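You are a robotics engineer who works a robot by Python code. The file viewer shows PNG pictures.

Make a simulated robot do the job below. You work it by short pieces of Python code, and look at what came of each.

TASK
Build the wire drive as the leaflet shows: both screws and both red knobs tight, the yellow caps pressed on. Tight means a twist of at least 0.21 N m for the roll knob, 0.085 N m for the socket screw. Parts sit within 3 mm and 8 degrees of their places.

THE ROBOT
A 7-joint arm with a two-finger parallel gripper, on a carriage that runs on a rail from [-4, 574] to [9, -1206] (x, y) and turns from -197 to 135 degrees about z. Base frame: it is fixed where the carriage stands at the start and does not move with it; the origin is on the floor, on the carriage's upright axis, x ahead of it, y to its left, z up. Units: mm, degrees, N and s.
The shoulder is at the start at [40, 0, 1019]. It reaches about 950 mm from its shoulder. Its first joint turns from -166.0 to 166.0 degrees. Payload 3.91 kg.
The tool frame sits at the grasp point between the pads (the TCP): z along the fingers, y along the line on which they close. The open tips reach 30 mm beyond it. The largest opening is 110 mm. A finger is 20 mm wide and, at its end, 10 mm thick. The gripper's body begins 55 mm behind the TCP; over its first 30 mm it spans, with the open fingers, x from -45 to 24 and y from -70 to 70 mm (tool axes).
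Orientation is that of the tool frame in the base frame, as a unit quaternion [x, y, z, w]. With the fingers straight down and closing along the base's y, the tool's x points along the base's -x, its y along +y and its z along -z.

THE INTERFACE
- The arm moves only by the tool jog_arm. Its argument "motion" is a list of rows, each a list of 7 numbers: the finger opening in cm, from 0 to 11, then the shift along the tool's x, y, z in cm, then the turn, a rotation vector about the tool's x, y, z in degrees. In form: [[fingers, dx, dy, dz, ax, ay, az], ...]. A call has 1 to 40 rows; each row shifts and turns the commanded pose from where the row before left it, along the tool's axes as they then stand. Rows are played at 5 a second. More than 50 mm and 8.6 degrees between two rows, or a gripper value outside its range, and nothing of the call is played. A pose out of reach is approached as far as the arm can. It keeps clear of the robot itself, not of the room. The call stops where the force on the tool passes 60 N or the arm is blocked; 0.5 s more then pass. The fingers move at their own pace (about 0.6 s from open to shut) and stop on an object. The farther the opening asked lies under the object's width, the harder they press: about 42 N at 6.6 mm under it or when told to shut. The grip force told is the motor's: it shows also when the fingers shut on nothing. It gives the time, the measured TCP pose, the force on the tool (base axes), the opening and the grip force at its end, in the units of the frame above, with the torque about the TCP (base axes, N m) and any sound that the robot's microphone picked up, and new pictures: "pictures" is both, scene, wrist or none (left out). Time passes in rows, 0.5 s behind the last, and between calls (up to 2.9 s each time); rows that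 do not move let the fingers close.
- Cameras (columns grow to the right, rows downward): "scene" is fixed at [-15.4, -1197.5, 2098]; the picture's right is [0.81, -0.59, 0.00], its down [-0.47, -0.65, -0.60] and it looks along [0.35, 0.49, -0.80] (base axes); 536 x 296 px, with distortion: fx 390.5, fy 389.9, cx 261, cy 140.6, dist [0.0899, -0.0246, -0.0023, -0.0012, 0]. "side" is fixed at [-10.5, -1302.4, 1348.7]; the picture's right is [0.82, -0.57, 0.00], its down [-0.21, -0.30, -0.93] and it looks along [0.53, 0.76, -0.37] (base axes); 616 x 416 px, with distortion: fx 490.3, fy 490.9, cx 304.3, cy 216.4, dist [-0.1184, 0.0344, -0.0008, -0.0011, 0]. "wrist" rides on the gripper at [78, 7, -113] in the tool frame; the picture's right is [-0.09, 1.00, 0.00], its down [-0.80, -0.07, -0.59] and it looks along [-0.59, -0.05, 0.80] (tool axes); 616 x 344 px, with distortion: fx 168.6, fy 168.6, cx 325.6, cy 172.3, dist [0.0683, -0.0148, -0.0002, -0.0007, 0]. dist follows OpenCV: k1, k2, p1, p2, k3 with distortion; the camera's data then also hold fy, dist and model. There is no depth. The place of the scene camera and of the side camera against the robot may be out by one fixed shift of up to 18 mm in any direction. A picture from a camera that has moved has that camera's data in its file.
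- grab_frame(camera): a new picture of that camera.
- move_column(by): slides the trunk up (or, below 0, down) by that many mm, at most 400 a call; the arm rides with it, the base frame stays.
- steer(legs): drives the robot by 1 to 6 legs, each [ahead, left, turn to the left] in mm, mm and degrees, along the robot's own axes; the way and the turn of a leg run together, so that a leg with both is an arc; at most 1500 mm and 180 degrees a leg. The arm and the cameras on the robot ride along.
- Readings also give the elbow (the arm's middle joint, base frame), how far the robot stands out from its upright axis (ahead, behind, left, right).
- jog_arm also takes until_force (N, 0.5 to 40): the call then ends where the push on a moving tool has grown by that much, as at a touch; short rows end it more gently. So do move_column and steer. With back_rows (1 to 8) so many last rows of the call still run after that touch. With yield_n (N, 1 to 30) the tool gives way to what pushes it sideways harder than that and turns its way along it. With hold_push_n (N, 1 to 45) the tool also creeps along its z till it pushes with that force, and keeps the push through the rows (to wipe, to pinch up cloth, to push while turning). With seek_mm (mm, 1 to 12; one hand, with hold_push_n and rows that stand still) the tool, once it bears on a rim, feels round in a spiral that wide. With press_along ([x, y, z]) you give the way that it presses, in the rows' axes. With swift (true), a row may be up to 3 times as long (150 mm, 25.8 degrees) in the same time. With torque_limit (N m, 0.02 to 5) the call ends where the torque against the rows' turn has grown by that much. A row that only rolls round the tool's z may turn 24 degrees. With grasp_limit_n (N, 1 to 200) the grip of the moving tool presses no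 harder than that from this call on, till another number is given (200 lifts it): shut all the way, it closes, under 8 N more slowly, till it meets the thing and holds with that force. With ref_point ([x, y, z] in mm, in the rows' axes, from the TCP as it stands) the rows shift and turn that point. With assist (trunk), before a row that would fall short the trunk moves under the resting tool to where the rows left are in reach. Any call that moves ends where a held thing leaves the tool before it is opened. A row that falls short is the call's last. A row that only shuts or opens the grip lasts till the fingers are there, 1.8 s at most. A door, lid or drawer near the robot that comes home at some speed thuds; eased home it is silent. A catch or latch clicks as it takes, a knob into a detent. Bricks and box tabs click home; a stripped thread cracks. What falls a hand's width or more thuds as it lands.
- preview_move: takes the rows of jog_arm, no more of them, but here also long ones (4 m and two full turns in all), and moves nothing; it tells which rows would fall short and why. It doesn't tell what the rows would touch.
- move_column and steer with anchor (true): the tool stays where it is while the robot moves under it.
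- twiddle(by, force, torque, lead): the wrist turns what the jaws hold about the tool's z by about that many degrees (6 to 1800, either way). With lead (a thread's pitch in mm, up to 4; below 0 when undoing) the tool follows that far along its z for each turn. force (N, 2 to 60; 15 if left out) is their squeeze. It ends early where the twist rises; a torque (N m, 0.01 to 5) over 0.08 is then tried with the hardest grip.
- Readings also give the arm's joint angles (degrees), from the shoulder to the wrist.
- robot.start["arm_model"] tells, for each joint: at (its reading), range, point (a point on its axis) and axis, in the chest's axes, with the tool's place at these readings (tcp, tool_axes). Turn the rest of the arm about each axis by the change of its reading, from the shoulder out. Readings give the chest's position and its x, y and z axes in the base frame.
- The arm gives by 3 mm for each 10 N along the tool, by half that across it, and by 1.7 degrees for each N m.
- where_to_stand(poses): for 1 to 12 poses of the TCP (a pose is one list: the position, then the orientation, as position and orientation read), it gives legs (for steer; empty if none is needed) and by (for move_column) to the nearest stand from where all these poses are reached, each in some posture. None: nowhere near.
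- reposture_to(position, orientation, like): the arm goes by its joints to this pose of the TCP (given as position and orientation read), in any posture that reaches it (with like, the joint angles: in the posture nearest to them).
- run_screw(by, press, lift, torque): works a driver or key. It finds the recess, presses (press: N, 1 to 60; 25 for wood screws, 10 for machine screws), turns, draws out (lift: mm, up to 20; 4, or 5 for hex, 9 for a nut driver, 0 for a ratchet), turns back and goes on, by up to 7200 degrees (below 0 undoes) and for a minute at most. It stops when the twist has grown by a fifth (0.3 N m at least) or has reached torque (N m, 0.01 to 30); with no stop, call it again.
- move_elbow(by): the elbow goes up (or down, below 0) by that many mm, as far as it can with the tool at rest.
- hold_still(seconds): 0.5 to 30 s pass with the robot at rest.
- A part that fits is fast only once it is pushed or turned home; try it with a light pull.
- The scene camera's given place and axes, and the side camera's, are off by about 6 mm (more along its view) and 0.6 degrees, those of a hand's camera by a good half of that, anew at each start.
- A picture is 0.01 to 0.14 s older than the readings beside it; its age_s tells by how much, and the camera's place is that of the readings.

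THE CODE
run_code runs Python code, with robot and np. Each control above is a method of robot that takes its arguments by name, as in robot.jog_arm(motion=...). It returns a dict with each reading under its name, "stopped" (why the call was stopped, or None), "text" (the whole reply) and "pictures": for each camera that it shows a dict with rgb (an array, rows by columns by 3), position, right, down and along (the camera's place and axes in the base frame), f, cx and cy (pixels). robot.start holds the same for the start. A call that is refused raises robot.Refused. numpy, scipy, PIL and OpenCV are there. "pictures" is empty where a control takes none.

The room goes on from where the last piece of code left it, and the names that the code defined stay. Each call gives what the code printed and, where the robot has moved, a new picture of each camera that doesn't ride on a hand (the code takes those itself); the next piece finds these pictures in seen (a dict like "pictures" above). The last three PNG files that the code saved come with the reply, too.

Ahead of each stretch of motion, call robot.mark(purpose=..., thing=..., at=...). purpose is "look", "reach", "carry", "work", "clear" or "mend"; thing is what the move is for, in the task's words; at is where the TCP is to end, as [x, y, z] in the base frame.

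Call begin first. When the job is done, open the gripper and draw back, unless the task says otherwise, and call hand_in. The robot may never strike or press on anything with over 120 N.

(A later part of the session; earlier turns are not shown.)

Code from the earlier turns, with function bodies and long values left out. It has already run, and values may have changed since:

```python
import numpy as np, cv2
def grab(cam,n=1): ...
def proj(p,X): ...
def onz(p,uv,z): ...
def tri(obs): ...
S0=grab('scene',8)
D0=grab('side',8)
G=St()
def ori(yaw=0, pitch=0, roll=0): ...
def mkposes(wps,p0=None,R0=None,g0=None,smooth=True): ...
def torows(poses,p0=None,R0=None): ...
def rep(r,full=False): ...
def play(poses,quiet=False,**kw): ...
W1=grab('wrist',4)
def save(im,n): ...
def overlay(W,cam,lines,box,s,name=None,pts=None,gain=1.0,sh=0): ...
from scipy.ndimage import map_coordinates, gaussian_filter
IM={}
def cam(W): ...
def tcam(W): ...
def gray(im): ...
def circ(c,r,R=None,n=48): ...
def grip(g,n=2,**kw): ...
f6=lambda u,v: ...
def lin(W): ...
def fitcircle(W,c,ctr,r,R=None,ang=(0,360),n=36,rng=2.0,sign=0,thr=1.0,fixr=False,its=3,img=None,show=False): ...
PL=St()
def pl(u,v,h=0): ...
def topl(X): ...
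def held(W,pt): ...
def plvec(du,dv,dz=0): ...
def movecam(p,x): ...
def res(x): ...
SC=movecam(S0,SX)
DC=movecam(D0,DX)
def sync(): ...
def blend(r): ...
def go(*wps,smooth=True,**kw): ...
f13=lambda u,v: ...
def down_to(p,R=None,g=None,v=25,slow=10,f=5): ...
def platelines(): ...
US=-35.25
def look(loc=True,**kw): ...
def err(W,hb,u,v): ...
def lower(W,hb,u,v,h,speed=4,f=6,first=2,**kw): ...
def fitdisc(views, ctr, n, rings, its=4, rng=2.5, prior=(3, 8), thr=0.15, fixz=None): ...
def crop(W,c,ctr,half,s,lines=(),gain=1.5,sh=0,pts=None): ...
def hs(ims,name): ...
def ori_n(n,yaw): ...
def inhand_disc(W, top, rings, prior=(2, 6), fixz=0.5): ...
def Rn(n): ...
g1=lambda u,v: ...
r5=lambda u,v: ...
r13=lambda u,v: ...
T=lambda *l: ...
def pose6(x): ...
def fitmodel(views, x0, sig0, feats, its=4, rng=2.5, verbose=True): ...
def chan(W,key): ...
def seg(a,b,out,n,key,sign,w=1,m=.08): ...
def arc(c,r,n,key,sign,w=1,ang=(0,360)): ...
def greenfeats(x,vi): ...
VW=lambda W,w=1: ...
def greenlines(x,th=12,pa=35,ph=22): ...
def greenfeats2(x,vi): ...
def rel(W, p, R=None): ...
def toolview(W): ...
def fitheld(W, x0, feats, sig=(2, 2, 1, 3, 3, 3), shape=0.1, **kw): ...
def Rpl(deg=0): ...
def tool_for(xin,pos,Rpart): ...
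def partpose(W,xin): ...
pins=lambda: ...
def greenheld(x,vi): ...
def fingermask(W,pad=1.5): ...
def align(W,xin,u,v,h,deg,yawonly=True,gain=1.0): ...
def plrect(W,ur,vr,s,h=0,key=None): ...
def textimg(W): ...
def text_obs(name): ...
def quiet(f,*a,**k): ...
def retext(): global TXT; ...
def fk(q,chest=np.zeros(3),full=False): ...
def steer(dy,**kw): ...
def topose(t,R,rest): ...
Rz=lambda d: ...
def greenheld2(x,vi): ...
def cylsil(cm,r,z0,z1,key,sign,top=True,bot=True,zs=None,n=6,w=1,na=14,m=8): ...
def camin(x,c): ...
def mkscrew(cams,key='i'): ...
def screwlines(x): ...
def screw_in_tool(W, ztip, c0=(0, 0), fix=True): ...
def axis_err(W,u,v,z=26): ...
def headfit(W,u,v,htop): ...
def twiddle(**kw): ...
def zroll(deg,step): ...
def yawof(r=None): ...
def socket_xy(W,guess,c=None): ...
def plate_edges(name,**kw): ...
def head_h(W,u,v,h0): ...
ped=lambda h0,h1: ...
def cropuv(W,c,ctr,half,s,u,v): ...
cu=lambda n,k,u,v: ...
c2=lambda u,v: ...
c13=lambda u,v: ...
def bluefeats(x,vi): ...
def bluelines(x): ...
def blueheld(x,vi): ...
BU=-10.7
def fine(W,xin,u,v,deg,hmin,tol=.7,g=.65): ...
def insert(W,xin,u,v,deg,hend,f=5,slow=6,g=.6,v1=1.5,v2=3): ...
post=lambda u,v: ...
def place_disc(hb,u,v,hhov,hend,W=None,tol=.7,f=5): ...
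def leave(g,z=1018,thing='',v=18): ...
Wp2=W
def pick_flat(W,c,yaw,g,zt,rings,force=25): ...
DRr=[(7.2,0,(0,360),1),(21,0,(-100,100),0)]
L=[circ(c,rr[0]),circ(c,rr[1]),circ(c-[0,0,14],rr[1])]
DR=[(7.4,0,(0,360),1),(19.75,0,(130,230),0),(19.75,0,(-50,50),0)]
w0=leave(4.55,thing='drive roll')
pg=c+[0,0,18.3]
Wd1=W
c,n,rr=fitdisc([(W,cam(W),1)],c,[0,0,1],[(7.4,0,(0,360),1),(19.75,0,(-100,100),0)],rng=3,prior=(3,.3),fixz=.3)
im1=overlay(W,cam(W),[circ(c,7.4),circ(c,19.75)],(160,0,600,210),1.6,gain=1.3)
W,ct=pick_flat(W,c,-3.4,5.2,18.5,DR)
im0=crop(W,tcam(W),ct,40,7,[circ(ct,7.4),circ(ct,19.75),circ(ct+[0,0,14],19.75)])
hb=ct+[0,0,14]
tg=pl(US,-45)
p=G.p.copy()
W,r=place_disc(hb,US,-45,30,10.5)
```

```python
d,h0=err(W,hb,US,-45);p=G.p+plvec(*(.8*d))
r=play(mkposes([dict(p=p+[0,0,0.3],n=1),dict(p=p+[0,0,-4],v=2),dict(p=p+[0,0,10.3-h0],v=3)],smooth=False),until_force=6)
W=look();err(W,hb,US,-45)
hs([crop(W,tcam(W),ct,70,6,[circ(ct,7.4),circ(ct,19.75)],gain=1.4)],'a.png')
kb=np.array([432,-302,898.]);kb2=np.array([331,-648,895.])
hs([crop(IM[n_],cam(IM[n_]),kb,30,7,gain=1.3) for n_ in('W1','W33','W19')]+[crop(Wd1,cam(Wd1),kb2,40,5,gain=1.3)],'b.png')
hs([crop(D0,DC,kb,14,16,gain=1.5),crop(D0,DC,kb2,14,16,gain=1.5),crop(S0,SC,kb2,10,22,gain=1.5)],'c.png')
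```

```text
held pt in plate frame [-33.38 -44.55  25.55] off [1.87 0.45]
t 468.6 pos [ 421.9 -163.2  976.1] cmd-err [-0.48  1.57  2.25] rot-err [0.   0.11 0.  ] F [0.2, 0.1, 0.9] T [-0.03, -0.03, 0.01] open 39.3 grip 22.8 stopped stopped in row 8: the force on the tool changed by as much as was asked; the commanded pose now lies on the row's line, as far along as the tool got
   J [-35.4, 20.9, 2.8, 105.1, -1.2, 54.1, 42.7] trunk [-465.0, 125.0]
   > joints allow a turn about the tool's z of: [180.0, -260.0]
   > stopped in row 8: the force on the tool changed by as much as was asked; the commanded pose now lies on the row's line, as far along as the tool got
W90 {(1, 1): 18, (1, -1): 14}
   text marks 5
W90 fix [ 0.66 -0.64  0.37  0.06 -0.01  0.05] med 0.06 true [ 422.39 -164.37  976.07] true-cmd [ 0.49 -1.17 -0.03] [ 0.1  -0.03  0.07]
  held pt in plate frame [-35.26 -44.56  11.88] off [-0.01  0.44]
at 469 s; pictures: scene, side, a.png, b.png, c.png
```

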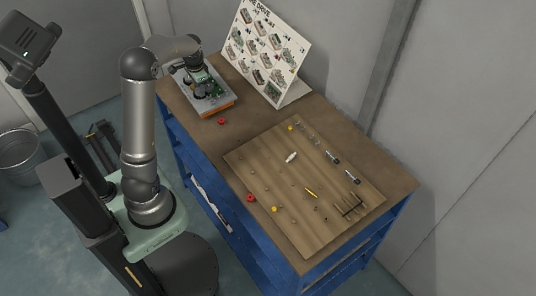

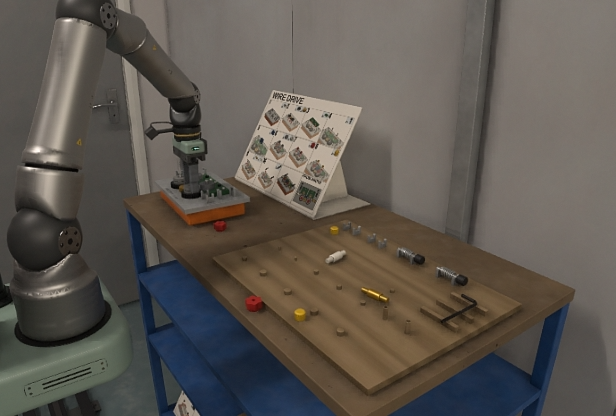

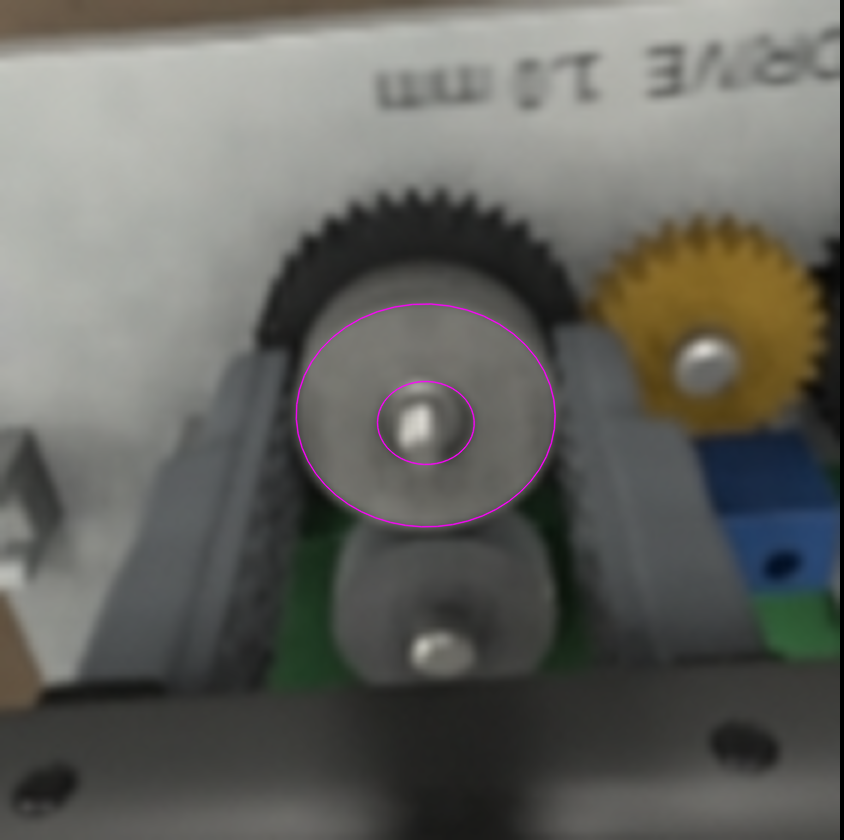

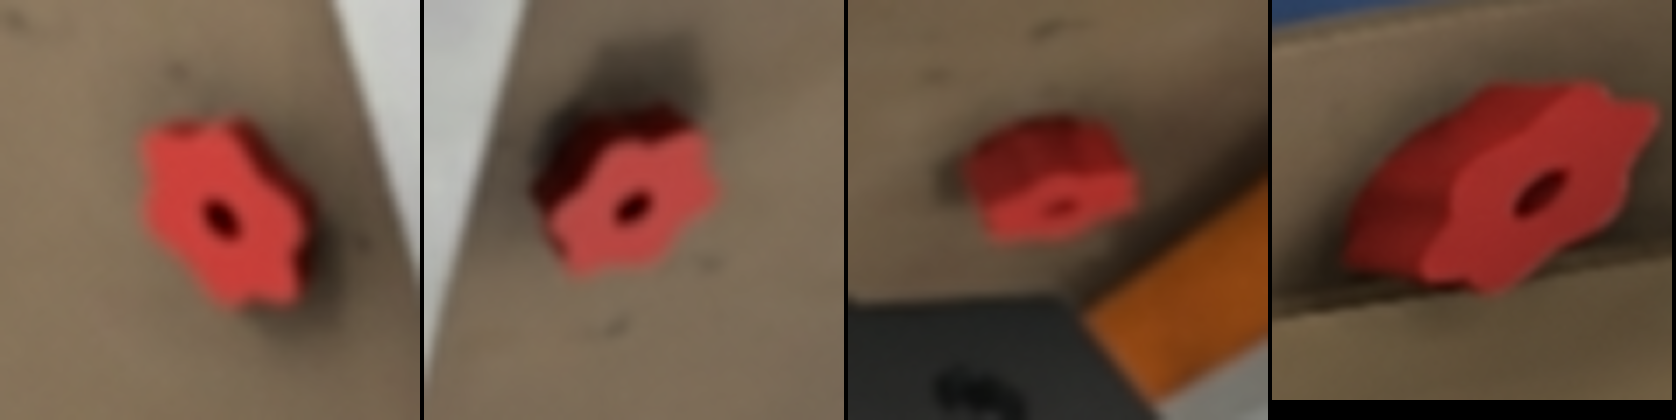

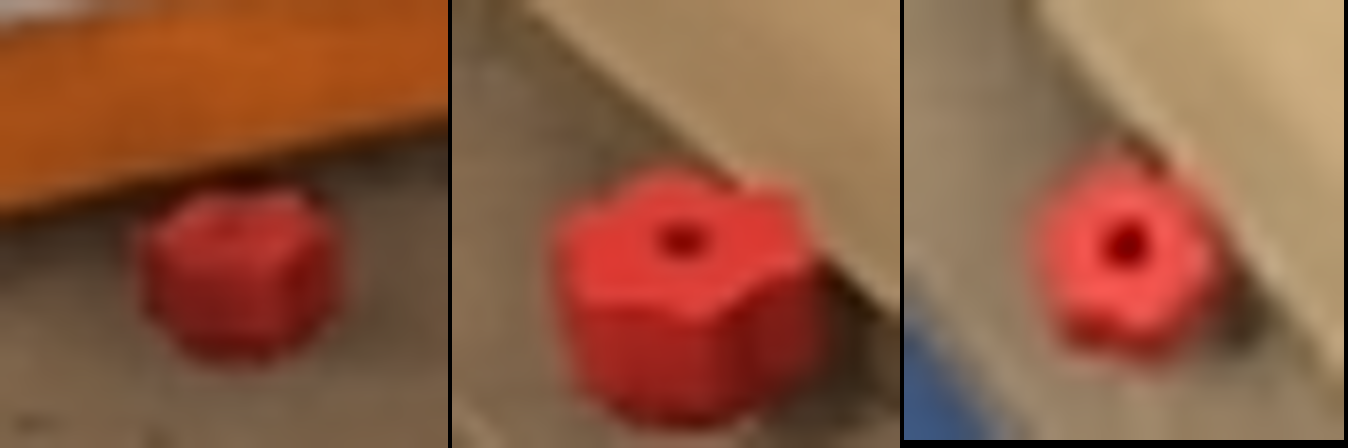

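```python
def knob_pts(x,A,z=0):
    r=x[6]+x[7]*np.cos(6*A);dr=-6*x[7]*np.sin(6*A);P=np.c_[r*np.cos(A),r*np.sin(A),0*A+z];T=np.c_[dr*np.cos(A)-r*np.sin(A),dr*np.sin(A)+r*np.cos(A),0*A];T/=np.linalg.norm(T,axis=1)[:,None]
    return P,T,np.c_[T[:,1],-T[:,0],0*A]
def knobfeats(x,vi):
    P,T,O=knob_pts(x,np.radians(np.arange(0,360,5)));return [(P,T,O,'R',-1,1),arc([0,0,0],x[8],14,'R',1,1.5)]
_chan=chan
def chan(W,key):
    if key=='R' and 'ch_R' not in W: W['ch_R']=lin(W)[...,0].copy()
    return _chan(W,key)
def knoblines(x,H=17):
    t,R=pose6(x);A=np.radians(np.arange(0,361,3));return [t+R.apply(l) for l in(knob_pts(x,A)[0],knob_pts(x,A,-H)[0],circ([0,0,0],x[8]))]
def fitknob(views,c,sig=(3,3,2)):
    best=None
    for a in(0,15,30,45):
        x=fitmodel(views,np.r_[c,0,0,a,13.8,1.2,3],np.r_[sig,.2,.2,10,.5,.1,.4],knobfeats,its=3,verbose=False)
        s=0
        for W,c_,w,m in views:
            t,R=pose6(x);P,T,O=knob_pts(x,np.radians(np.arange(0,360,3)));ui=proj(c_,t+R.apply(P-.8*O));uo=proj(c_,t+R.apply(P+.8*O));im=chan(W,'R')
            s+=w*np.mean(map_coordinates(im,ui.T[::-1],order=1)-map_coordinates(im,uo.T[::-1],order=1))
        if best is None or s>best[0]: best=(s,x)
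    return fitmodel(views,best[1],np.r_[sig,.2,.2,10,.5,.3,.4],knobfeats)
h1,_=tri([(cam(IM['W1']),cropuv(IM['W1'],cam(IM['W1']),kb,30,7,220,219)),(cam(IM['W33']),cropuv(IM['W33'],cam(IM['W33']),kb,30,7,632-424,207)),(cam(IM['W19']),cropuv(IM['W19'],cam(IM['W19']),kb,30,7,1060-848,206))]);print(h1,_)
xk1=fitknob([VW(IM['W1']),VW(IM['W33'])],h1)
h2=onz(cam(Wd1),cropuv(Wd1,cam(Wd1),kb2,40,5,1540-1272,193),xk1[2]);print(h2)
xk2=fitknob([VW(Wd1)],h2,sig=(3,3,.2))
hs([crop(IM[n_],cam(IM[n_]),kb,30,7,knoblines(xk1),gain=1.3) for n_ in('W1','W33')]+[crop(Wd1,cam(Wd1),kb2,40,6,knoblines(xk2),gain=1.3)],'a.png')
```

```text
[ 432.39 -301.78  896.6 ] [0.5, 0.0, 0.5]
fit [ 432.69 -301.61  897.33   -0.01    0.12   29.06   13.19    1.15    3.33] 
  sd [0.05 0.07 0.11 0.19 0.21 0.49 0.04 0.05 0.07] N 172 med 0.10
[ 329.31 -650.7   897.33]
fit [ 329.21 -650.9   897.33    0.42   -0.73   10.58   13.42    1.26    3.3 ] 
  sd [0.07 0.25 0.2  0.2  0.19 0.51 0.05 0.06 0.06] N 82 med 0.13
at 469 s; pictures: a.png
```

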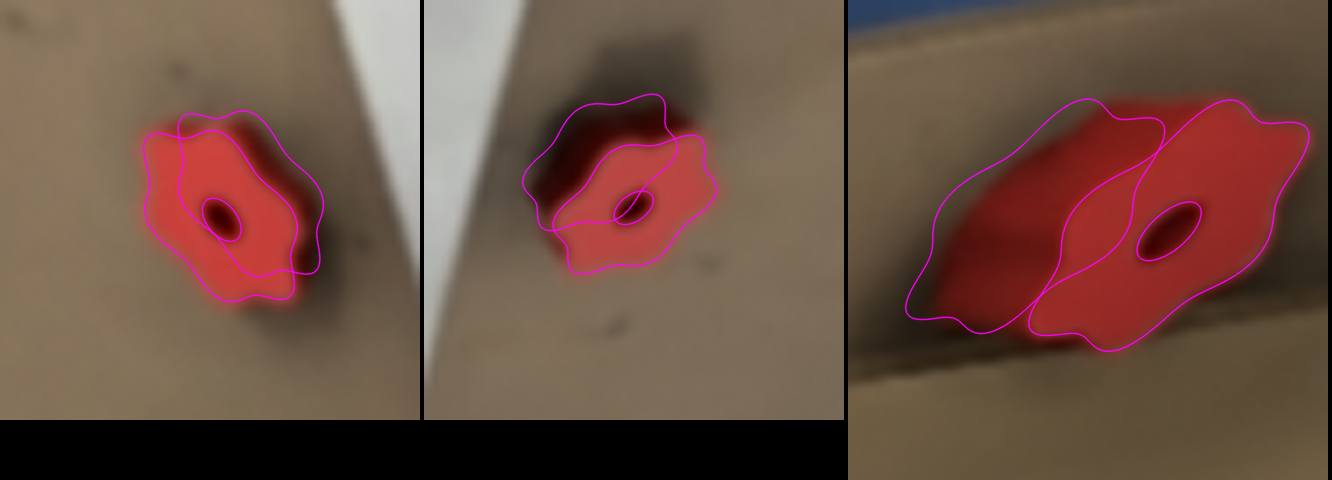

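```python
w0=leave(4.55,z=1012,thing='drive roll');pg=xk1[:3]+[0,0,16.7]
robot.mark(purpose='reach',thing='red knob',at=[round(v) for v in pg])
r=go(w0,dict(p=[427,-225,1012],R=ori(12),v=30),dict(p=pg+[0,2,72],R=ori(27),g=4.2,v=30),dict(p=pg+[0,0,34],R=ori(29),v=22))
W=look(False);Wk1=W
xk1=fitmodel([(W,cam(W),1,fingermask(W)),VW(W1,.25),VW(IM['W33'],.25)],xk1,np.r_[3,3,.4,.2,.2,5,.3,.2,.3],knobfeats)
st=lambda v,h:[circ(pl(US,v,h),3),circ(pl(US,v,25.3),6.5)]
hs([crop(W,cam(W),xk1[:3],36,8,knoblines(xk1,13.5),gain=1.3)]+[crop(IM[n_],cam(IM[n_]),pl(US,v,30),22,9,st(v,36),gain=1.2) for n_,v in(('W35',45),('W71',-45))],'a.png')
hs([crop(IM[n_],cam(IM[n_]),pl(US,v,30),22,8,st(v,36),gain=1.2) for n_,v in(('W11',45),('W11',-45),('W29',45),('W77',45))],'b.png')
```

```text
t 469.3 pos [ 419.8 -164.6  976.5] cmd-err [-2.1 -1.4  0.4] rot-err [-0.   -0.11  0.  ] F [-0.3, 0.0, 0.0] T [0.02, 0.01, -0.01] open 47.1 grip 0.1 stopped None
   J [-35.5, 20.8, 2.9, 105.2, -1.2, 54.1, 42.9] trunk [-465.0, 125.0]
   > mean force: [0.11, 0.1, 0.17]
   > joints allow a turn about the tool's z of: [180.0, -260.0]
t 472.2 pos [ 431.9 -302.7  947.2] cmd-err [-0.79 -1.09 -0.83] rot-err [0.19 0.17 0.07] F [0.2, -0.1, -0.7] T [-0.01, -0.04, 0.01] open 42.8 grip 0.1 stopped None
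   J [-19.1, 15.3, 3.1, 118.8, -0.9, 46.0, -5.5] trunk [-465.0, 125.0]
   > joints allow a turn about the tool's z of: [240.0, -220.0]
fit [ 432.04 -301.75  896.48   -0.02    0.09   28.68   13.21    1.16    3.35] 
  sd [0.09 0.06 0.18 0.2  0.2  0.58 0.05 0.06 0.07] N 258 med 0.09
at 472 s; pictures: scene, side, a.png, b.png
```

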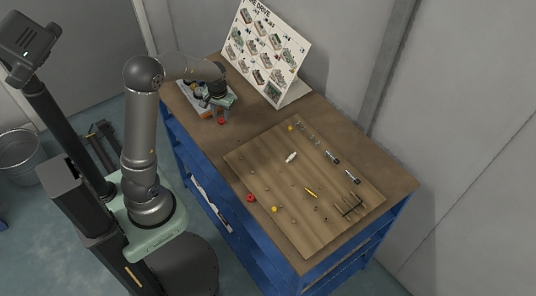

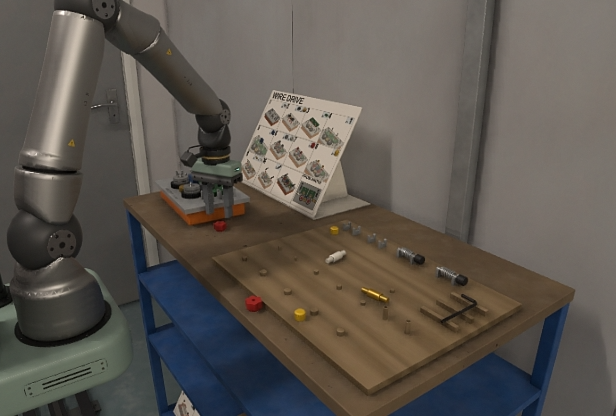

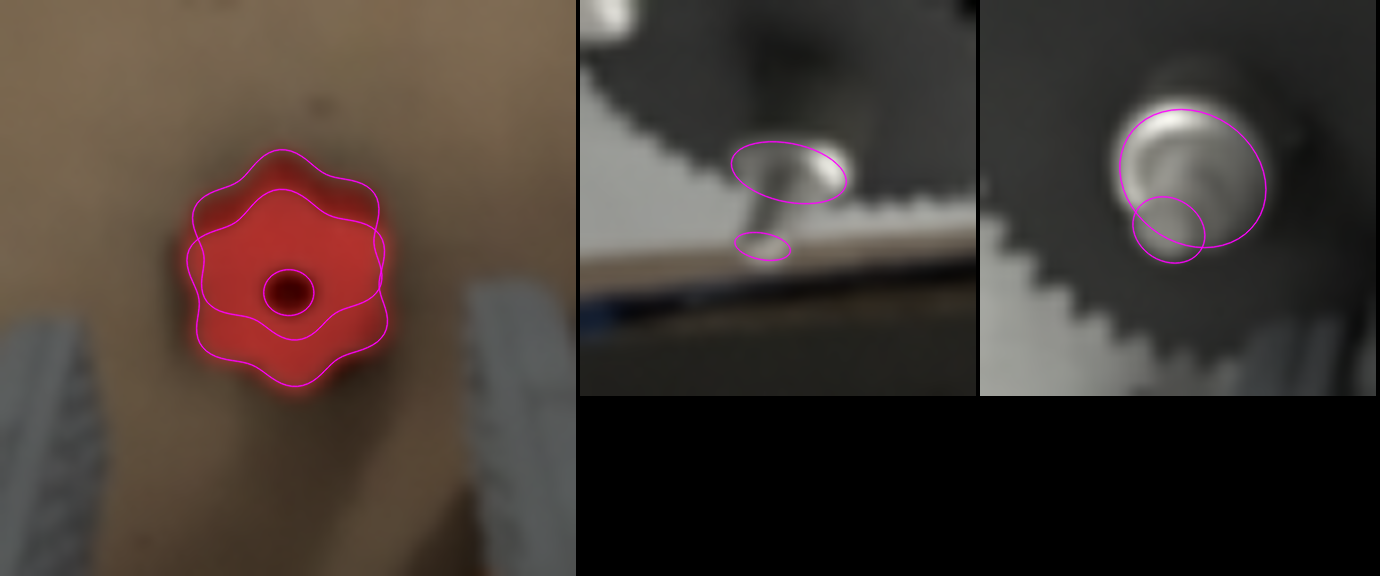

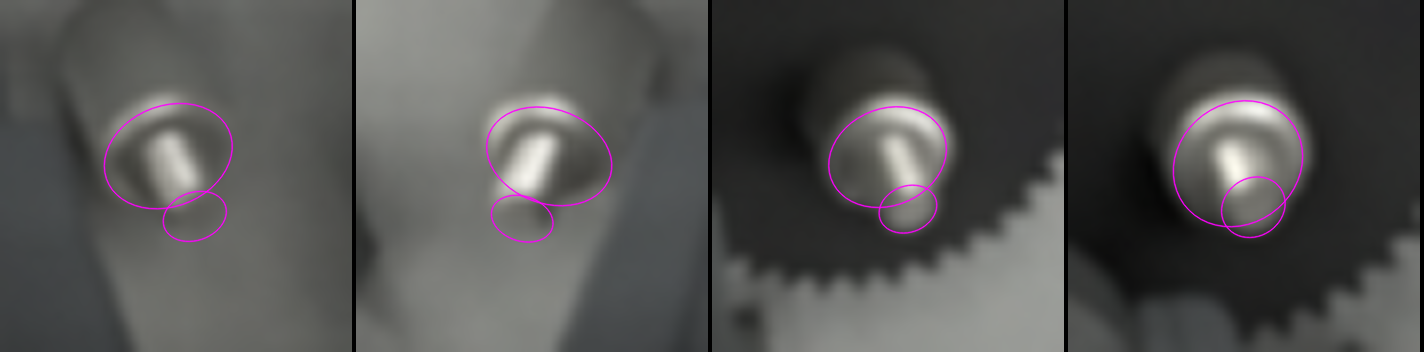

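```python
def pick_knob(W,xk,yaw):
    p_,R_=rel(W,xk[:3]+[0,0,17.2],ori(yaw));p_=G.p+(p_-G.p)*[.8,.8,1]
    r=down_to(p_,R_,v=11,slow=9,g=3.8);assert not r['stopped']
    r=grip(0,3,grasp_limit_n=25);W=look(False);z=W['P'][2]-896.9
    ct,_=fitcircle(W,tcam(W),[0,0,z],3.3,sign=1,thr=.3,img=chan(W,'R'),rng=3);return W,ct
W,ct=pick_knob(Wk1,xk1,28.8)
im0=crop(W,tcam(W),ct,30,9,[circ(ct,3.3)])
assert 22<G.last['opening']<28 and np.abs(ct[:2]).max()<2.5
KH=16.8;hb=ct+[0,0,KH];tg=pl(US,-45)
robot.mark(purpose='carry',thing='red knob',at=[round(tg[0]),round(tg[1]),998])
p=G.p.copy()
r=go(dict(p=p+[0,0,45],v=18),dict(p=[430,-285,1020],v=30),dict(p=[424,-200,1026],v=30),dict(p=tg+[0,0,hb[2]+52],v=20))
W=look();ct2,_=fitcircle(W,tcam(W),ct,3.3,sign=1,thr=.3,img=chan(W,'R'));err(W,hb,US,-45)
hs([im0,crop(W,tcam(W),ct,60,6,[circ(ct,3.3)],gain=1.4)],'a.png')
```

```text
t 474.1 pos [ 432.2 -301.9  915.3] cmd-err [-0.1  -0.72  2.39] rot-err [-0.07  0.08 -0.17] F [-0.5, 0.0, -0.1] T [0.0, 0.03, 0.04] open 38.0 grip 0.0 stopped None
   J [-19.6, 18.8, 2.9, 120.6, -1.7, 40.7, -4.3] trunk [-465.0, 125.0]
   > joints allow a turn about the tool's z of: [230.0, -220.0]
t 475.2 pos [ 432.1 -302.   915.3] cmd-err [-0.2  -0.82  2.39] rot-err [-0.07  0.08 -0.17] F [0.2, -0.4, -0.1] T [-0.01, -0.01, -0.01] open 27.4 grip 23.1 stopped None
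   J [-19.6, 18.8, 2.9, 120.6, -1.7, 40.6, -4.3] trunk [-465.0, 125.0]
   > mean force: [0.08, 0.05, 0.07]
   > joints allow a turn about the tool's z of: [230.0, -220.0]
circle [-1.12 -0.04 18.06] r 3.35 n 36 mad 0.09
t 478.3 pos [ 422.8 -165.2 1015.7] cmd-err [ 0.31 -0.4  -0.83] rot-err [-0.07  0.08 -0.17] F [0.7, 0.1, -0.7] T [-0.02, 0.0, -0.01] open 27.4 grip 22.7 stopped None
   J [-30.6, 18.2, 8.7, 102.0, -3.3, 60.1, 12.6] trunk [-465.0, 125.0]
   > joints allow a turn about the tool's z of: [170.0, -230.0]
W93 {(0, 1): 5, (1, 1): 9, (1, -1): 27}
   text marks 5
W93 fix [ 0.37  0.05  0.92  0.13 -0.02  0.1 ] med 0.05 true [ 422.9  -165.47 1017.43] true-cmd [ 0.3  -0.54  1.18] [0.05 0.04 0.03]
circle [-1.16  0.02 18.06] r 3.43 n 36 mad 0.01
  held pt in plate frame [-33.81 -45.09  52.9 ] off [ 1.44 -0.09]
at 478 s; pictures: scene, side, a.png
```

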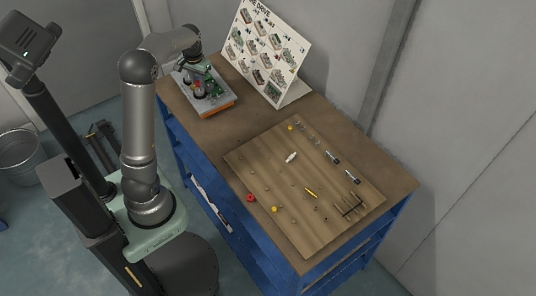

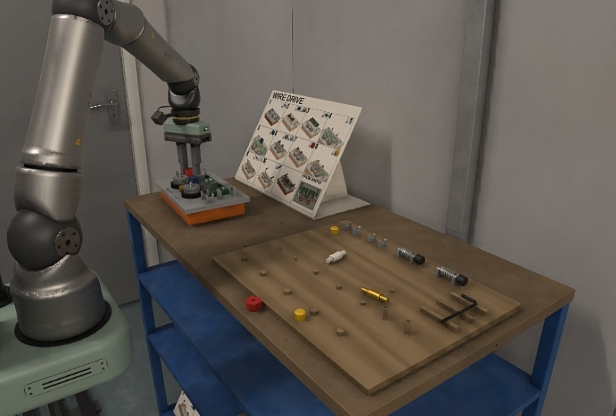

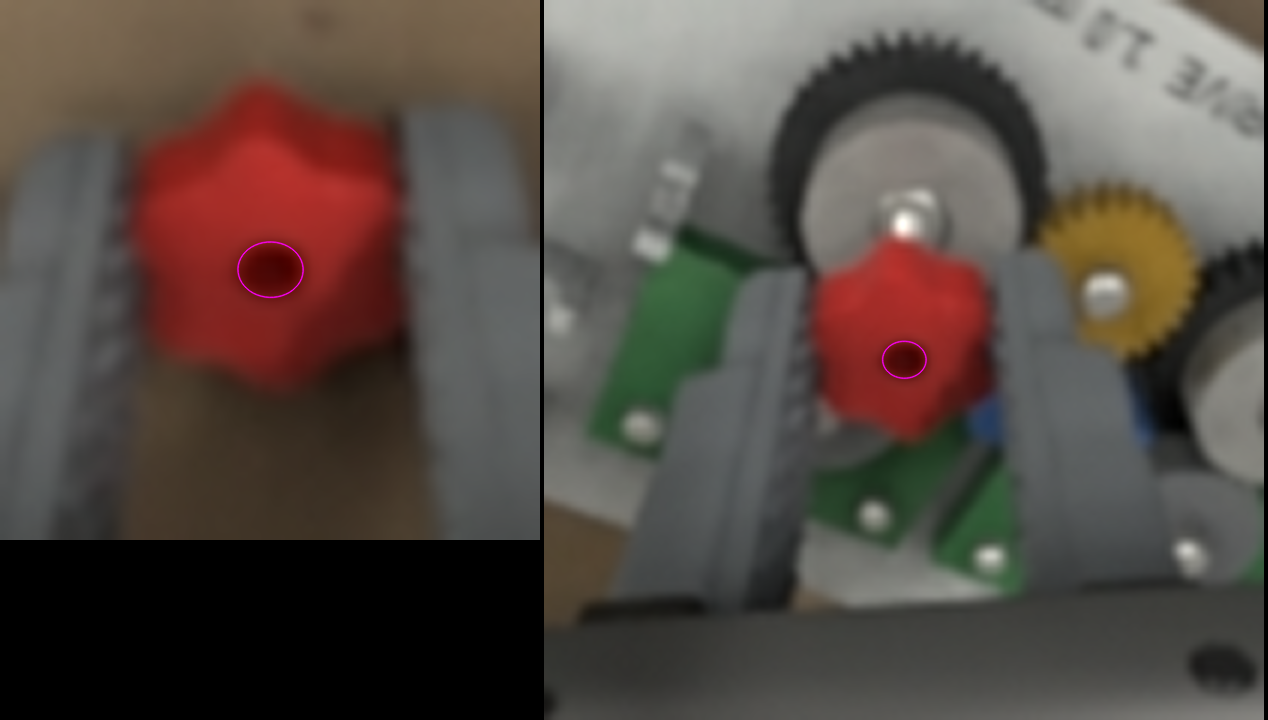

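```python
def set_on(hb,u,v,hhov,hend,W,f=4,tol=.6):
    d,h0=err(W,hb,u,v);p=G.p+plvec(*(.8*d))+[0,0,hhov+1.5-h0]
    r=play(mkposes([dict(p=p+[0,0,min(8,(h0-hhov)/2)],v=9),dict(p=p,v=5)],smooth=False),until_force=4)
    W=look();d,h0=err(W,hb,u,v)
    if np.linalg.norm(d)>tol:
        r=play([(G.p+plvec(*(.65*d))+[0,0,-min(1.5,max(0,h0-hhov+1))],G.R,G.g)],until_force=4);W=look();d,h0=err(W,hb,u,v)
    if np.linalg.norm(d)>1.3: return W,r
    p=G.p+plvec(*(.6*d))
    r=play(mkposes([dict(p=p+[0,0,hend-h0],v=1.5)],smooth=False),until_force=f)
    W=look();err(W,hb,u,v);return W,r
W,r=set_on(hb,US,-45,39,25,W)
hs([crop(W,tcam(W),ct,60,6,[circ(ct,3.3)],gain=1.4)],'a.png')
```

```text
held pt in plate frame [-33.81 -45.09  52.9 ] off [ 1.44 -0.09]
t 479.3 pos [ 421.7 -164.8 1004.8] cmd-err [ 0.26 -0.01  0.95] rot-err [-0.07  0.17 -0.11] F [0.3, -0.5, 0.0] T [-0.01, 0.02, -0.01] open 27.4 grip 23.1 stopped None
   J [-30.6, 18.8, 8.7, 103.2, -3.4, 58.3, 12.7] trunk [-465.0, 125.0]
   > joints allow a turn about the tool's z of: [170.0, -230.0]
W94 {(0, 1): 5, (1, 1): 4, (1, -1): 27}
   text marks 5
W94 fix [-0.02 -0.86  0.35  0.02 -0.02  0.06] med 0.05 true [ 422.17 -166.05 1005.13] true-cmd [ 0.73 -1.26  1.28] [-0.03  0.1   0.03]
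  held pt in plate frame [-34.53 -45.76  40.6 ] off [ 0.72 -0.76]
t 479.7 pos [ 421.1 -164.9 1003.9] cmd-err [ 0.1  -0.63  1.55] rot-err [-0.04  0.05 -0.11] F [0.9, 0.7, 0.2] T [0.0, -0.02, 0.01] open 27.4 grip 23.6 stopped None
   J [-30.7, 18.8, 8.7, 103.4, -3.5, 58.1, 12.8] trunk [-465.0, 125.0]
   > joints allow a turn about the tool's z of: [170.0, -230.0]
W95 {(0, 1): 5, (1, 1): 6, (1, -1): 27}
   text marks 5
W95 fix [-0.2   0.16 -0.19 -0.03  0.04  0.06] med 0.04 true [ 421.27 -165.5  1004.02] true-cmd [ 0.26 -1.23  1.67] [-0.06  0.04  0.01]
  held pt in plate frame [-35.43 -45.28  39.49] off [-0.18 -0.28]
t 482.0 pos [ 419.4 -165.2  994.3] cmd-err [-1.72 -1.1   6.44] rot-err [-0.04  0.05 -0.11] F [0.4, -0.6, 0.1] T [0.02, 0.0, -0.01] open 27.4 grip 22.7 stopped stopped in row 9: the force on the tool changed by as much as was asked; the commanded pose now lies on the row's line, as far along as the tool got
   J [-30.7, 19.5, 8.7, 104.2, -3.6, 56.6, 13.0] trunk [-465.0, 125.0]
   > joints allow a turn about the tool's z of: [170.0, -230.0]
   > stopped in row 9: the force on the tool changed by as much as was asked; the commanded pose now lies on the row's line, as far along as the tool got
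W96 {(0, 1): 5, (1, 1): 5, (1, -1): 27}
   text marks 5
W96 fix [ 1.13 -0.56 -0.79  0.1  -0.04  0.11] med 0.06 true [ 421.19 -165.3   994.08] true-cmd [ 1.79 -0.1  -0.22] [ 0.1  -0.03  0.17]
  held pt in plate frame [-35.52 -45.03  29.55] off [-0.27 -0.03]
at 482 s; pictures: scene, side, a.png
```

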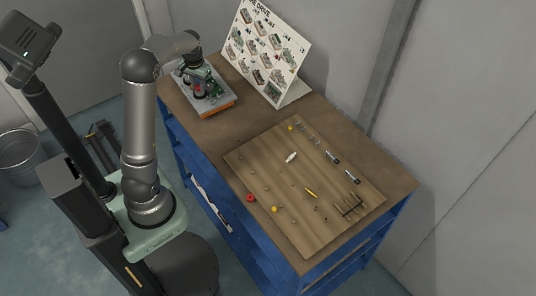

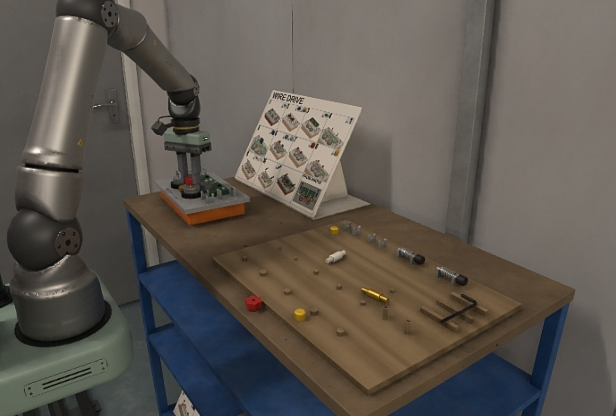

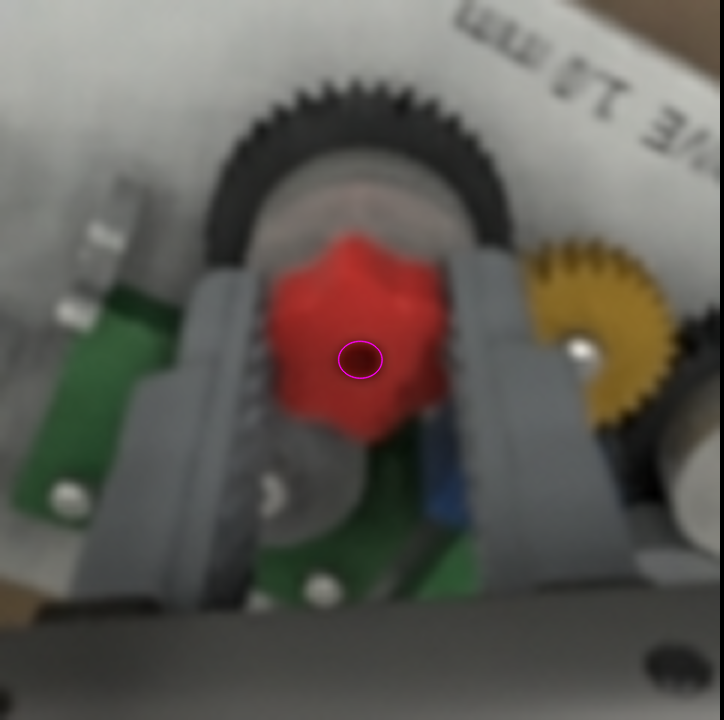

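```python
robot.mark(purpose='work',thing='red knob',at=[422,-165,991])
d,_=axis_err(W,US,-45);print(d)
r=play([(G.p.copy(),G.R,3.4),(G.p+plvec(*(.7*d)),G.R,3.4)])
W=look();d,_=axis_err(W,US,-45);th=topl(held(W,[0,0,30]))[2];print('axis err',d,'tips h',th)
def knob_h(W,v,h0):
    c=cam(W);cc,_=quiet(fitcircle,W,c,pl(US,v,h0),3.3,sign=1,thr=.3,img=chan(W,'R'),rng=3);uv=proj(c,cc)[0];hs_=np.arange(35,52,.05);e=np.linalg.norm(proj(c,[pl(US,v,h) for h in hs_])-uv,axis=1);i=e.argmin();print('  knob top h %.1f (miss %.1f px)'%(hs_[i],e[i]));return hs_[i]
knob_h(W,-45,46)
if np.linalg.norm(d)<1.0:
    r=twiddle(by=1200,force=25,torque=0.3,lead=0.8)
    W=look();d,_=axis_err(W,US,-45);th=topl(held(W,[0,0,30]))[2];print('axis err',d,'tips h',th,'yaw',yawof());knob_h(W,-45,43.5)
hs([crop(W,cam(W),pl(US,-45,40),60,6,gain=1.4)],'a.png')
```

```text
[1.24 0.58]
t 483.8 pos [ 422.7 -164.4  992.5] cmd-err [ 2.41  0.44 -1.8 ] rot-err [-0.03  0.11 -0.  ] F [-0.3, 0.8, 0.3] T [0.0, 0.03, 0.0] open 34.1 grip 0.1 stopped None
   J [-30.7, 19.8, 8.7, 103.8, -3.6, 56.7, 13.0] trunk [-465.0, 125.0]
   > joints allow a turn about the tool's z of: [170.0, -230.0]
W97 {(0, 1): 5, (1, 1): 5, (1, -1): 27}
   text marks 5
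W97 fix [-0.27 -0.03  0.36  0.12  0.    0.1 ] med 0.06 true [ 422.42 -164.33  993.84] true-cmd [ 2.13  0.52 -0.46] [0.08 0.05 0.16]
axis err [ 0.1  -0.45] tips h 34.163219331270284
  knob top h 46.1 (miss 0.0 px)
t 545.4 pos [ 420.6 -166.   991. ] cmd-err [0. 0. 0.] rot-err [0. 0. 0.] F [0.6, -0.3, 0.1] T [-0.03, 0.0, 0.0] open 64.1 grip 0.0 stopped None
   J [-49.3, 19.7, -14.1, 104.7, 5.6, 56.1, 154.4] trunk [-465.0, 125.0]
   > mean force: [0.04, -0.19, -0.17]
   > fingers rolled: 921.0
   > strokes: 7
W98 {(0, 1): 20, (0, -1): 25, (1, -1): 8}
   text marks 3
W98 fix [ 0.4   0.03 -0.18 -0.02 -0.04  0.05] med 0.07 true [ 421.32 -166.17  992.29] true-cmd [ 0.72 -0.17  1.29] [-0.09 -0.08  0.04]
axis err [1.   1.45] tips h 32.614577702900306 yaw -120.7661311338865
  knob top h 44.9 (miss 0.4 px)
at 545 s; pictures: scene, side, a.png
```

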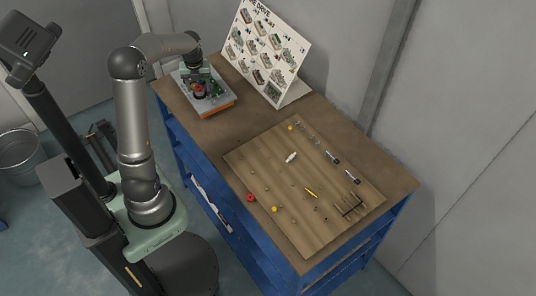

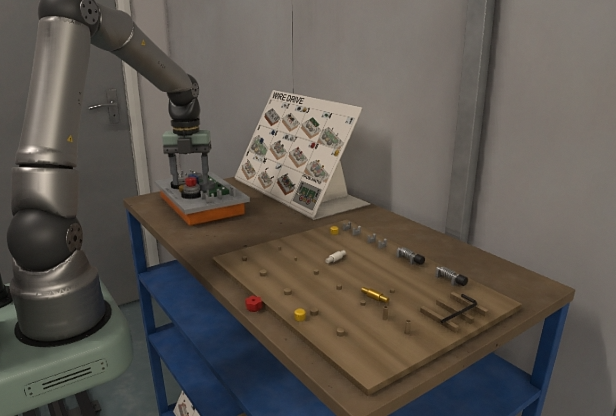

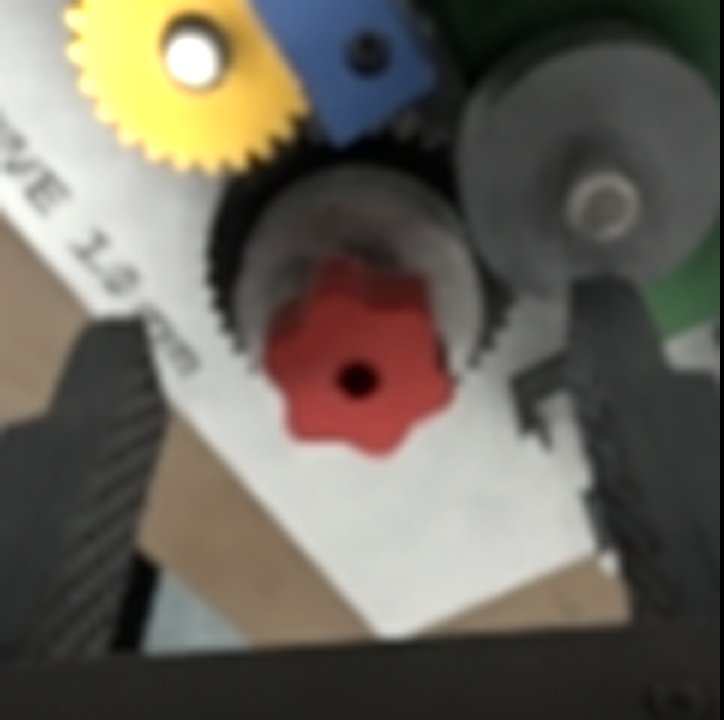

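```python
print(r['text'])
xbp=np.r_[pl(BU,0,36.8),0,0,PL.x[3]+180,-5.5,9.7,16.3,9,2.8,24]
L=bluelines(xbp)+[circ(pl(6,-45.2,34.5),4),circ(pl(6,-45.2,26.4),19.6),circ(pl(US,-45,26),19.8),circ(pl(US,0,16),4.5),circ(pl(US,45,26),19.8),circ(pl(6,45,26.4),19.6)]
overlay(W,cam(W),L,(170,0,480,210),5,'a.png',gain=1.2)
D=grab('side',4);save(crop(D,DC,pl(0,0,40),50,10,gain=1.5),'b.png')
```

```text
time: 545.4
position: [420.6, -166.0, 991.0]
orientation: [0.869, 0.494, 0.001, 0.0]
wrist_force: [0.6, -0.3, 0.1]
mean force: [0.04, -0.19, -0.17]
wrist_torque: [-0.03, 0.0, 0.0]
opening: 64.1
grip_force: 0.0
joint angles: [-49.3, 19.7, -14.1, 104.7, 5.6, 56.1, 154.4]
elbow: [155.1, -347.8, 1366.8]
trunk travel left (down, up): [-465.0, 125.0]
robot x, y, heading: [1.2, -464.7, 0.8]
stands out: [491.0, 209.0, 1251.0, 950.0]
chest position: [4.2, -467.6, 1019.5]
chest axes: [[0.9999, 0.013, 0.0], [-0.013, 0.9999, 0.0], [0.0, 0.0, 1.0]]
fingers rolled: 921.0
strokes: 7
at 545 s; pictures: a.png, b.png
```

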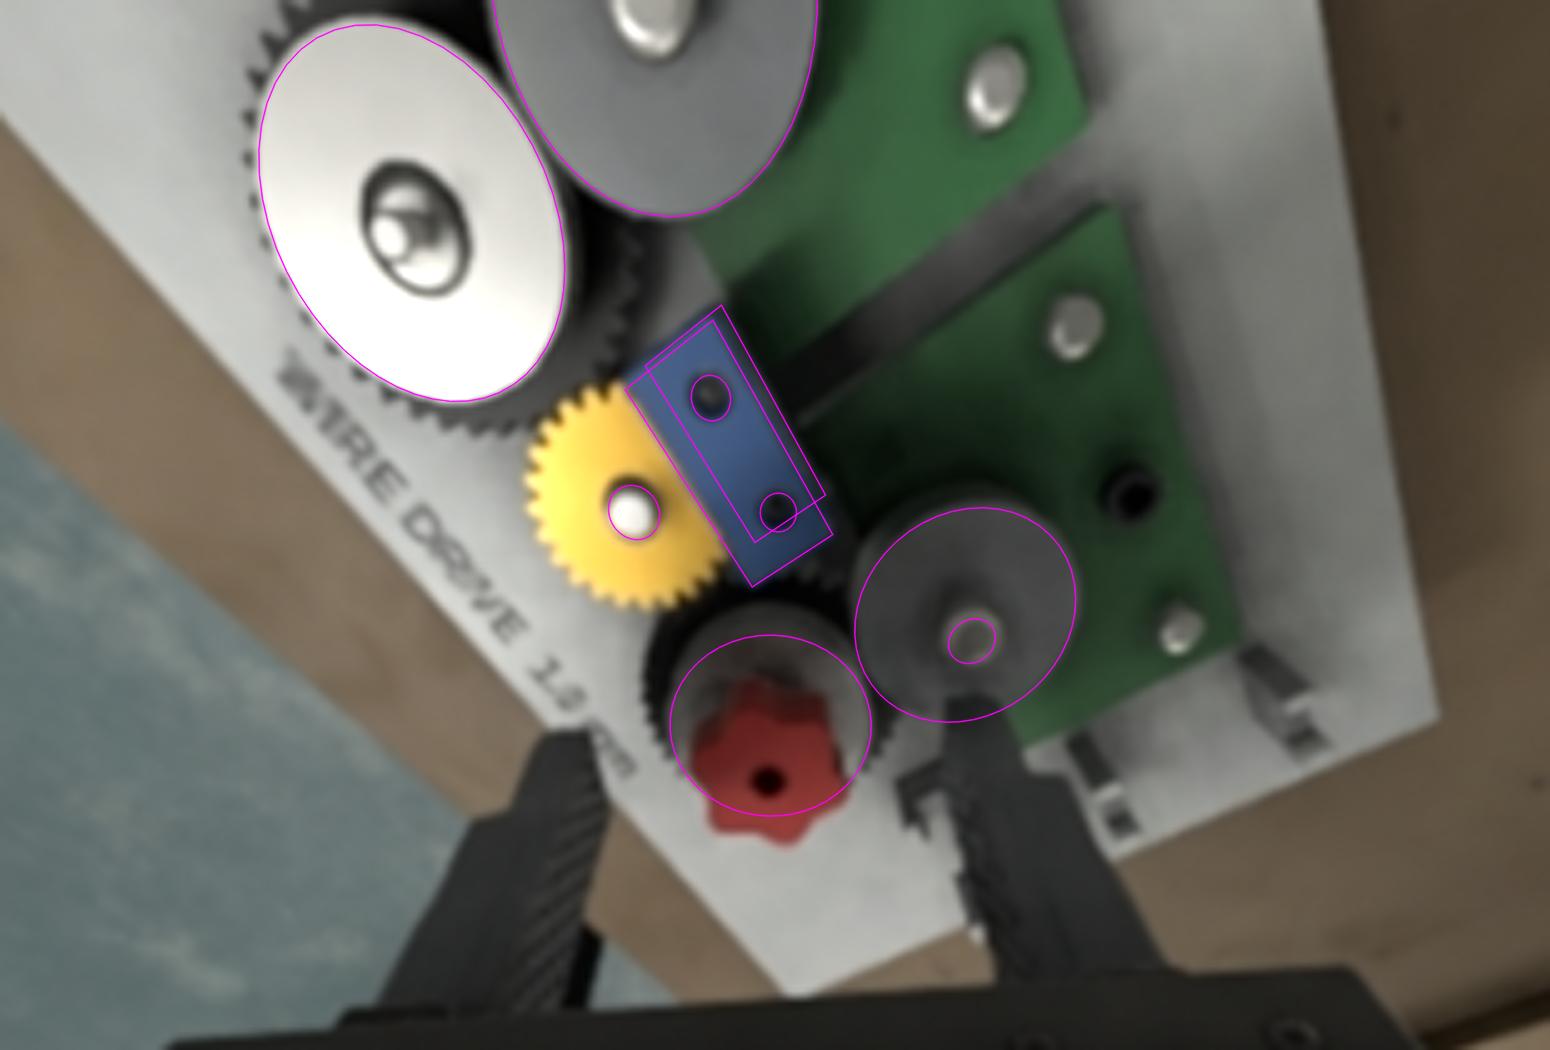

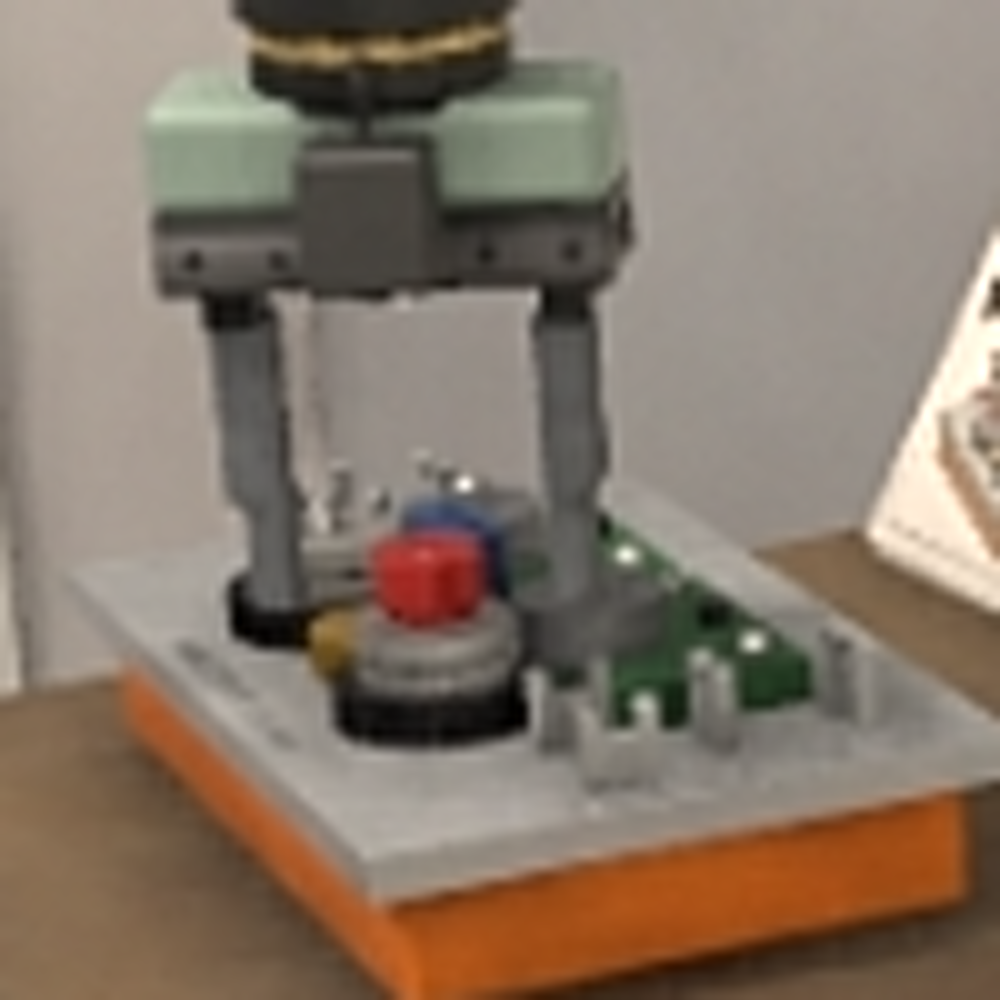

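```python
import inspect
W=look();print(axis_err(W,US,-45));h=knob_h(W,-45,45)
save(cv2.resize(W['rgb'],None,fx=2,fy=2,interpolation=cv2.INTER_CUBIC),'a.png')
r=G.last;print(r['text'])
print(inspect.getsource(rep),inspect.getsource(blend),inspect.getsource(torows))
```

```text
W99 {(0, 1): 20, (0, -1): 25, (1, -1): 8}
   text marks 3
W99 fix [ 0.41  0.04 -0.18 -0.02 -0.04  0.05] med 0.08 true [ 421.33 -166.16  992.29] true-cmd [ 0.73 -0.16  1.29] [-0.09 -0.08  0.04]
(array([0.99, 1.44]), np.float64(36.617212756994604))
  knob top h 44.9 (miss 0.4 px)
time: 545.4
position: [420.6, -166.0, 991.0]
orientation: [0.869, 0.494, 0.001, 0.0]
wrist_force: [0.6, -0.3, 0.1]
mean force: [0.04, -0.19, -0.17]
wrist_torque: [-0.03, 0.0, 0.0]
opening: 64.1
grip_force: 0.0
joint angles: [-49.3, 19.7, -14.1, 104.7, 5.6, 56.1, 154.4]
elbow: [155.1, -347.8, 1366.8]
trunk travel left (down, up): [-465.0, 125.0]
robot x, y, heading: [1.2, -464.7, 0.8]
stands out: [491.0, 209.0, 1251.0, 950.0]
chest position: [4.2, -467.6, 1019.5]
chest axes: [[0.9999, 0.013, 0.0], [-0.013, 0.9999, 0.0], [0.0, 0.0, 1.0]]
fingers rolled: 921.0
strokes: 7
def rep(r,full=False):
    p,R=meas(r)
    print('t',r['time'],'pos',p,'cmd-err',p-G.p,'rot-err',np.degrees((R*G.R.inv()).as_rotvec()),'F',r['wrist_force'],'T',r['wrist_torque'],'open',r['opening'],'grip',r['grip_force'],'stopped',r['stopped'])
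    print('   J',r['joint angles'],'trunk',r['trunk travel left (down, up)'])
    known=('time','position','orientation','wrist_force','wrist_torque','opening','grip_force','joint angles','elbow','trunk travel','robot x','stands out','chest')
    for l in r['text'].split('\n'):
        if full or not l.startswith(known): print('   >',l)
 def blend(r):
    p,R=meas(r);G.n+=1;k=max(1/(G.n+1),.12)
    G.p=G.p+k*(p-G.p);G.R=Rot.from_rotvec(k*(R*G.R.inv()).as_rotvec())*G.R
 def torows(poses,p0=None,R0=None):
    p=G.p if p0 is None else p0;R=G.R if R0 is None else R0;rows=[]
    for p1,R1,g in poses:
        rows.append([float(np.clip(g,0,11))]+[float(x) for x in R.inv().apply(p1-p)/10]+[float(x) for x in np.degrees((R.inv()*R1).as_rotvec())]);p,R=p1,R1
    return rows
at 545 s; pictures: a.png
```

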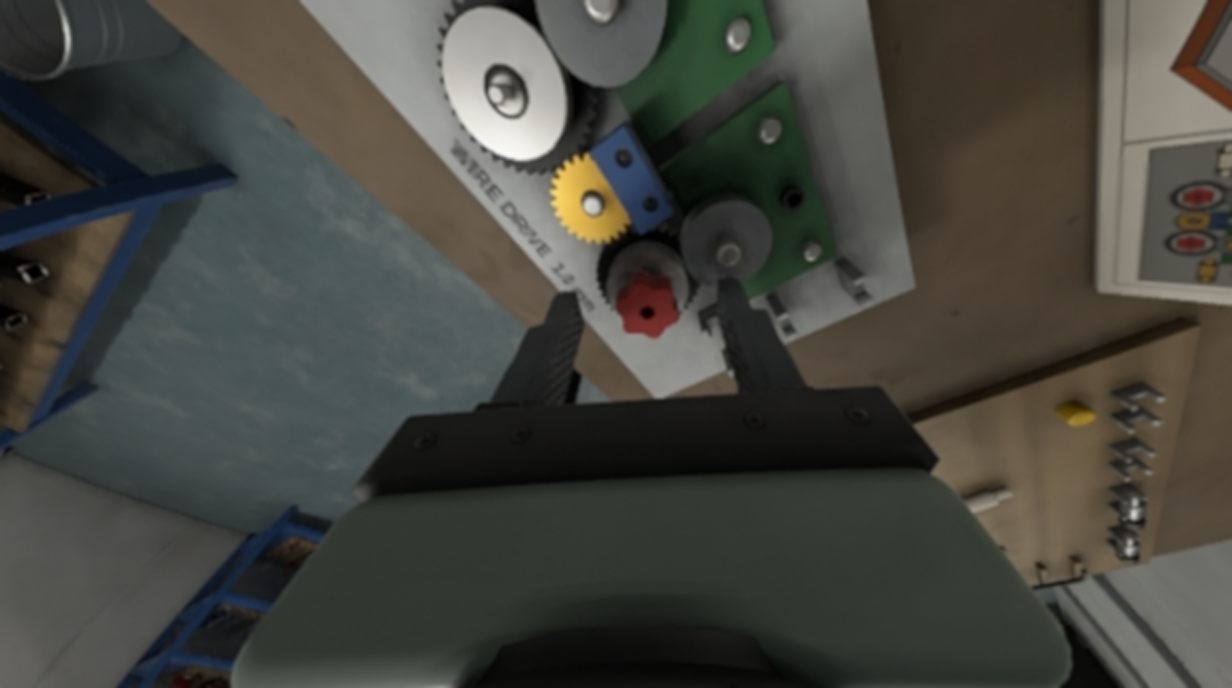

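```python
def knobfit(W,v,h,yaw0=None):
    best=None
    c=cam(W);img=chan(W,'R')
    # coarse: score of redness just inside the lobes
    A=np.radians(np.arange(0,360,3.));ctr=pl(US,v,h)
    uv=proj(c,ctr+13.4*np.c_[np.cos(A),np.sin(A),0*A]);val=cv2.remap(np.float32(img),np.float32(uv[:,:1]),np.float32(uv[:,1:]),cv2.INTER_LINEAR)[:,0]
    y0=np.degrees(np.angle((val*np.exp(6j*A)).sum()))/6
    x=fitmodel([VW(W)],np.r_[ctr,0,0,y0,13.3,1.2,3.3],[1,1,1.5,.2,.2,10,.1,.1,.1],knobfeats)
    print('coarse',y0,'knob in plate',topl(x[:3]),'yaw',x[5]);return x
x=knobfit(W,-45,44.9)
P,_,_=knob_pts(x,np.radians(np.arange(0,361,5)));t,R=pose6(x)
save(crop(W,cam(W),x[:3],40,8,[t+R.apply(P)],gain=1.5),'a.png');print(yawof())
```

```text
fit [ 422.49 -164.25  975.27   -0.     -0.01  -19.71   13.34    1.2     3.42] 
  sd [0.4  0.52 1.06 0.2  0.2  1.58 0.1  0.08 0.06] N 44 med 0.18
coarse -21.38093004392449 knob in plate [-35.28 -44.45  45.59] yaw -19.71247020160466
-120.7661311338865
at 545 s; pictures: a.png
```

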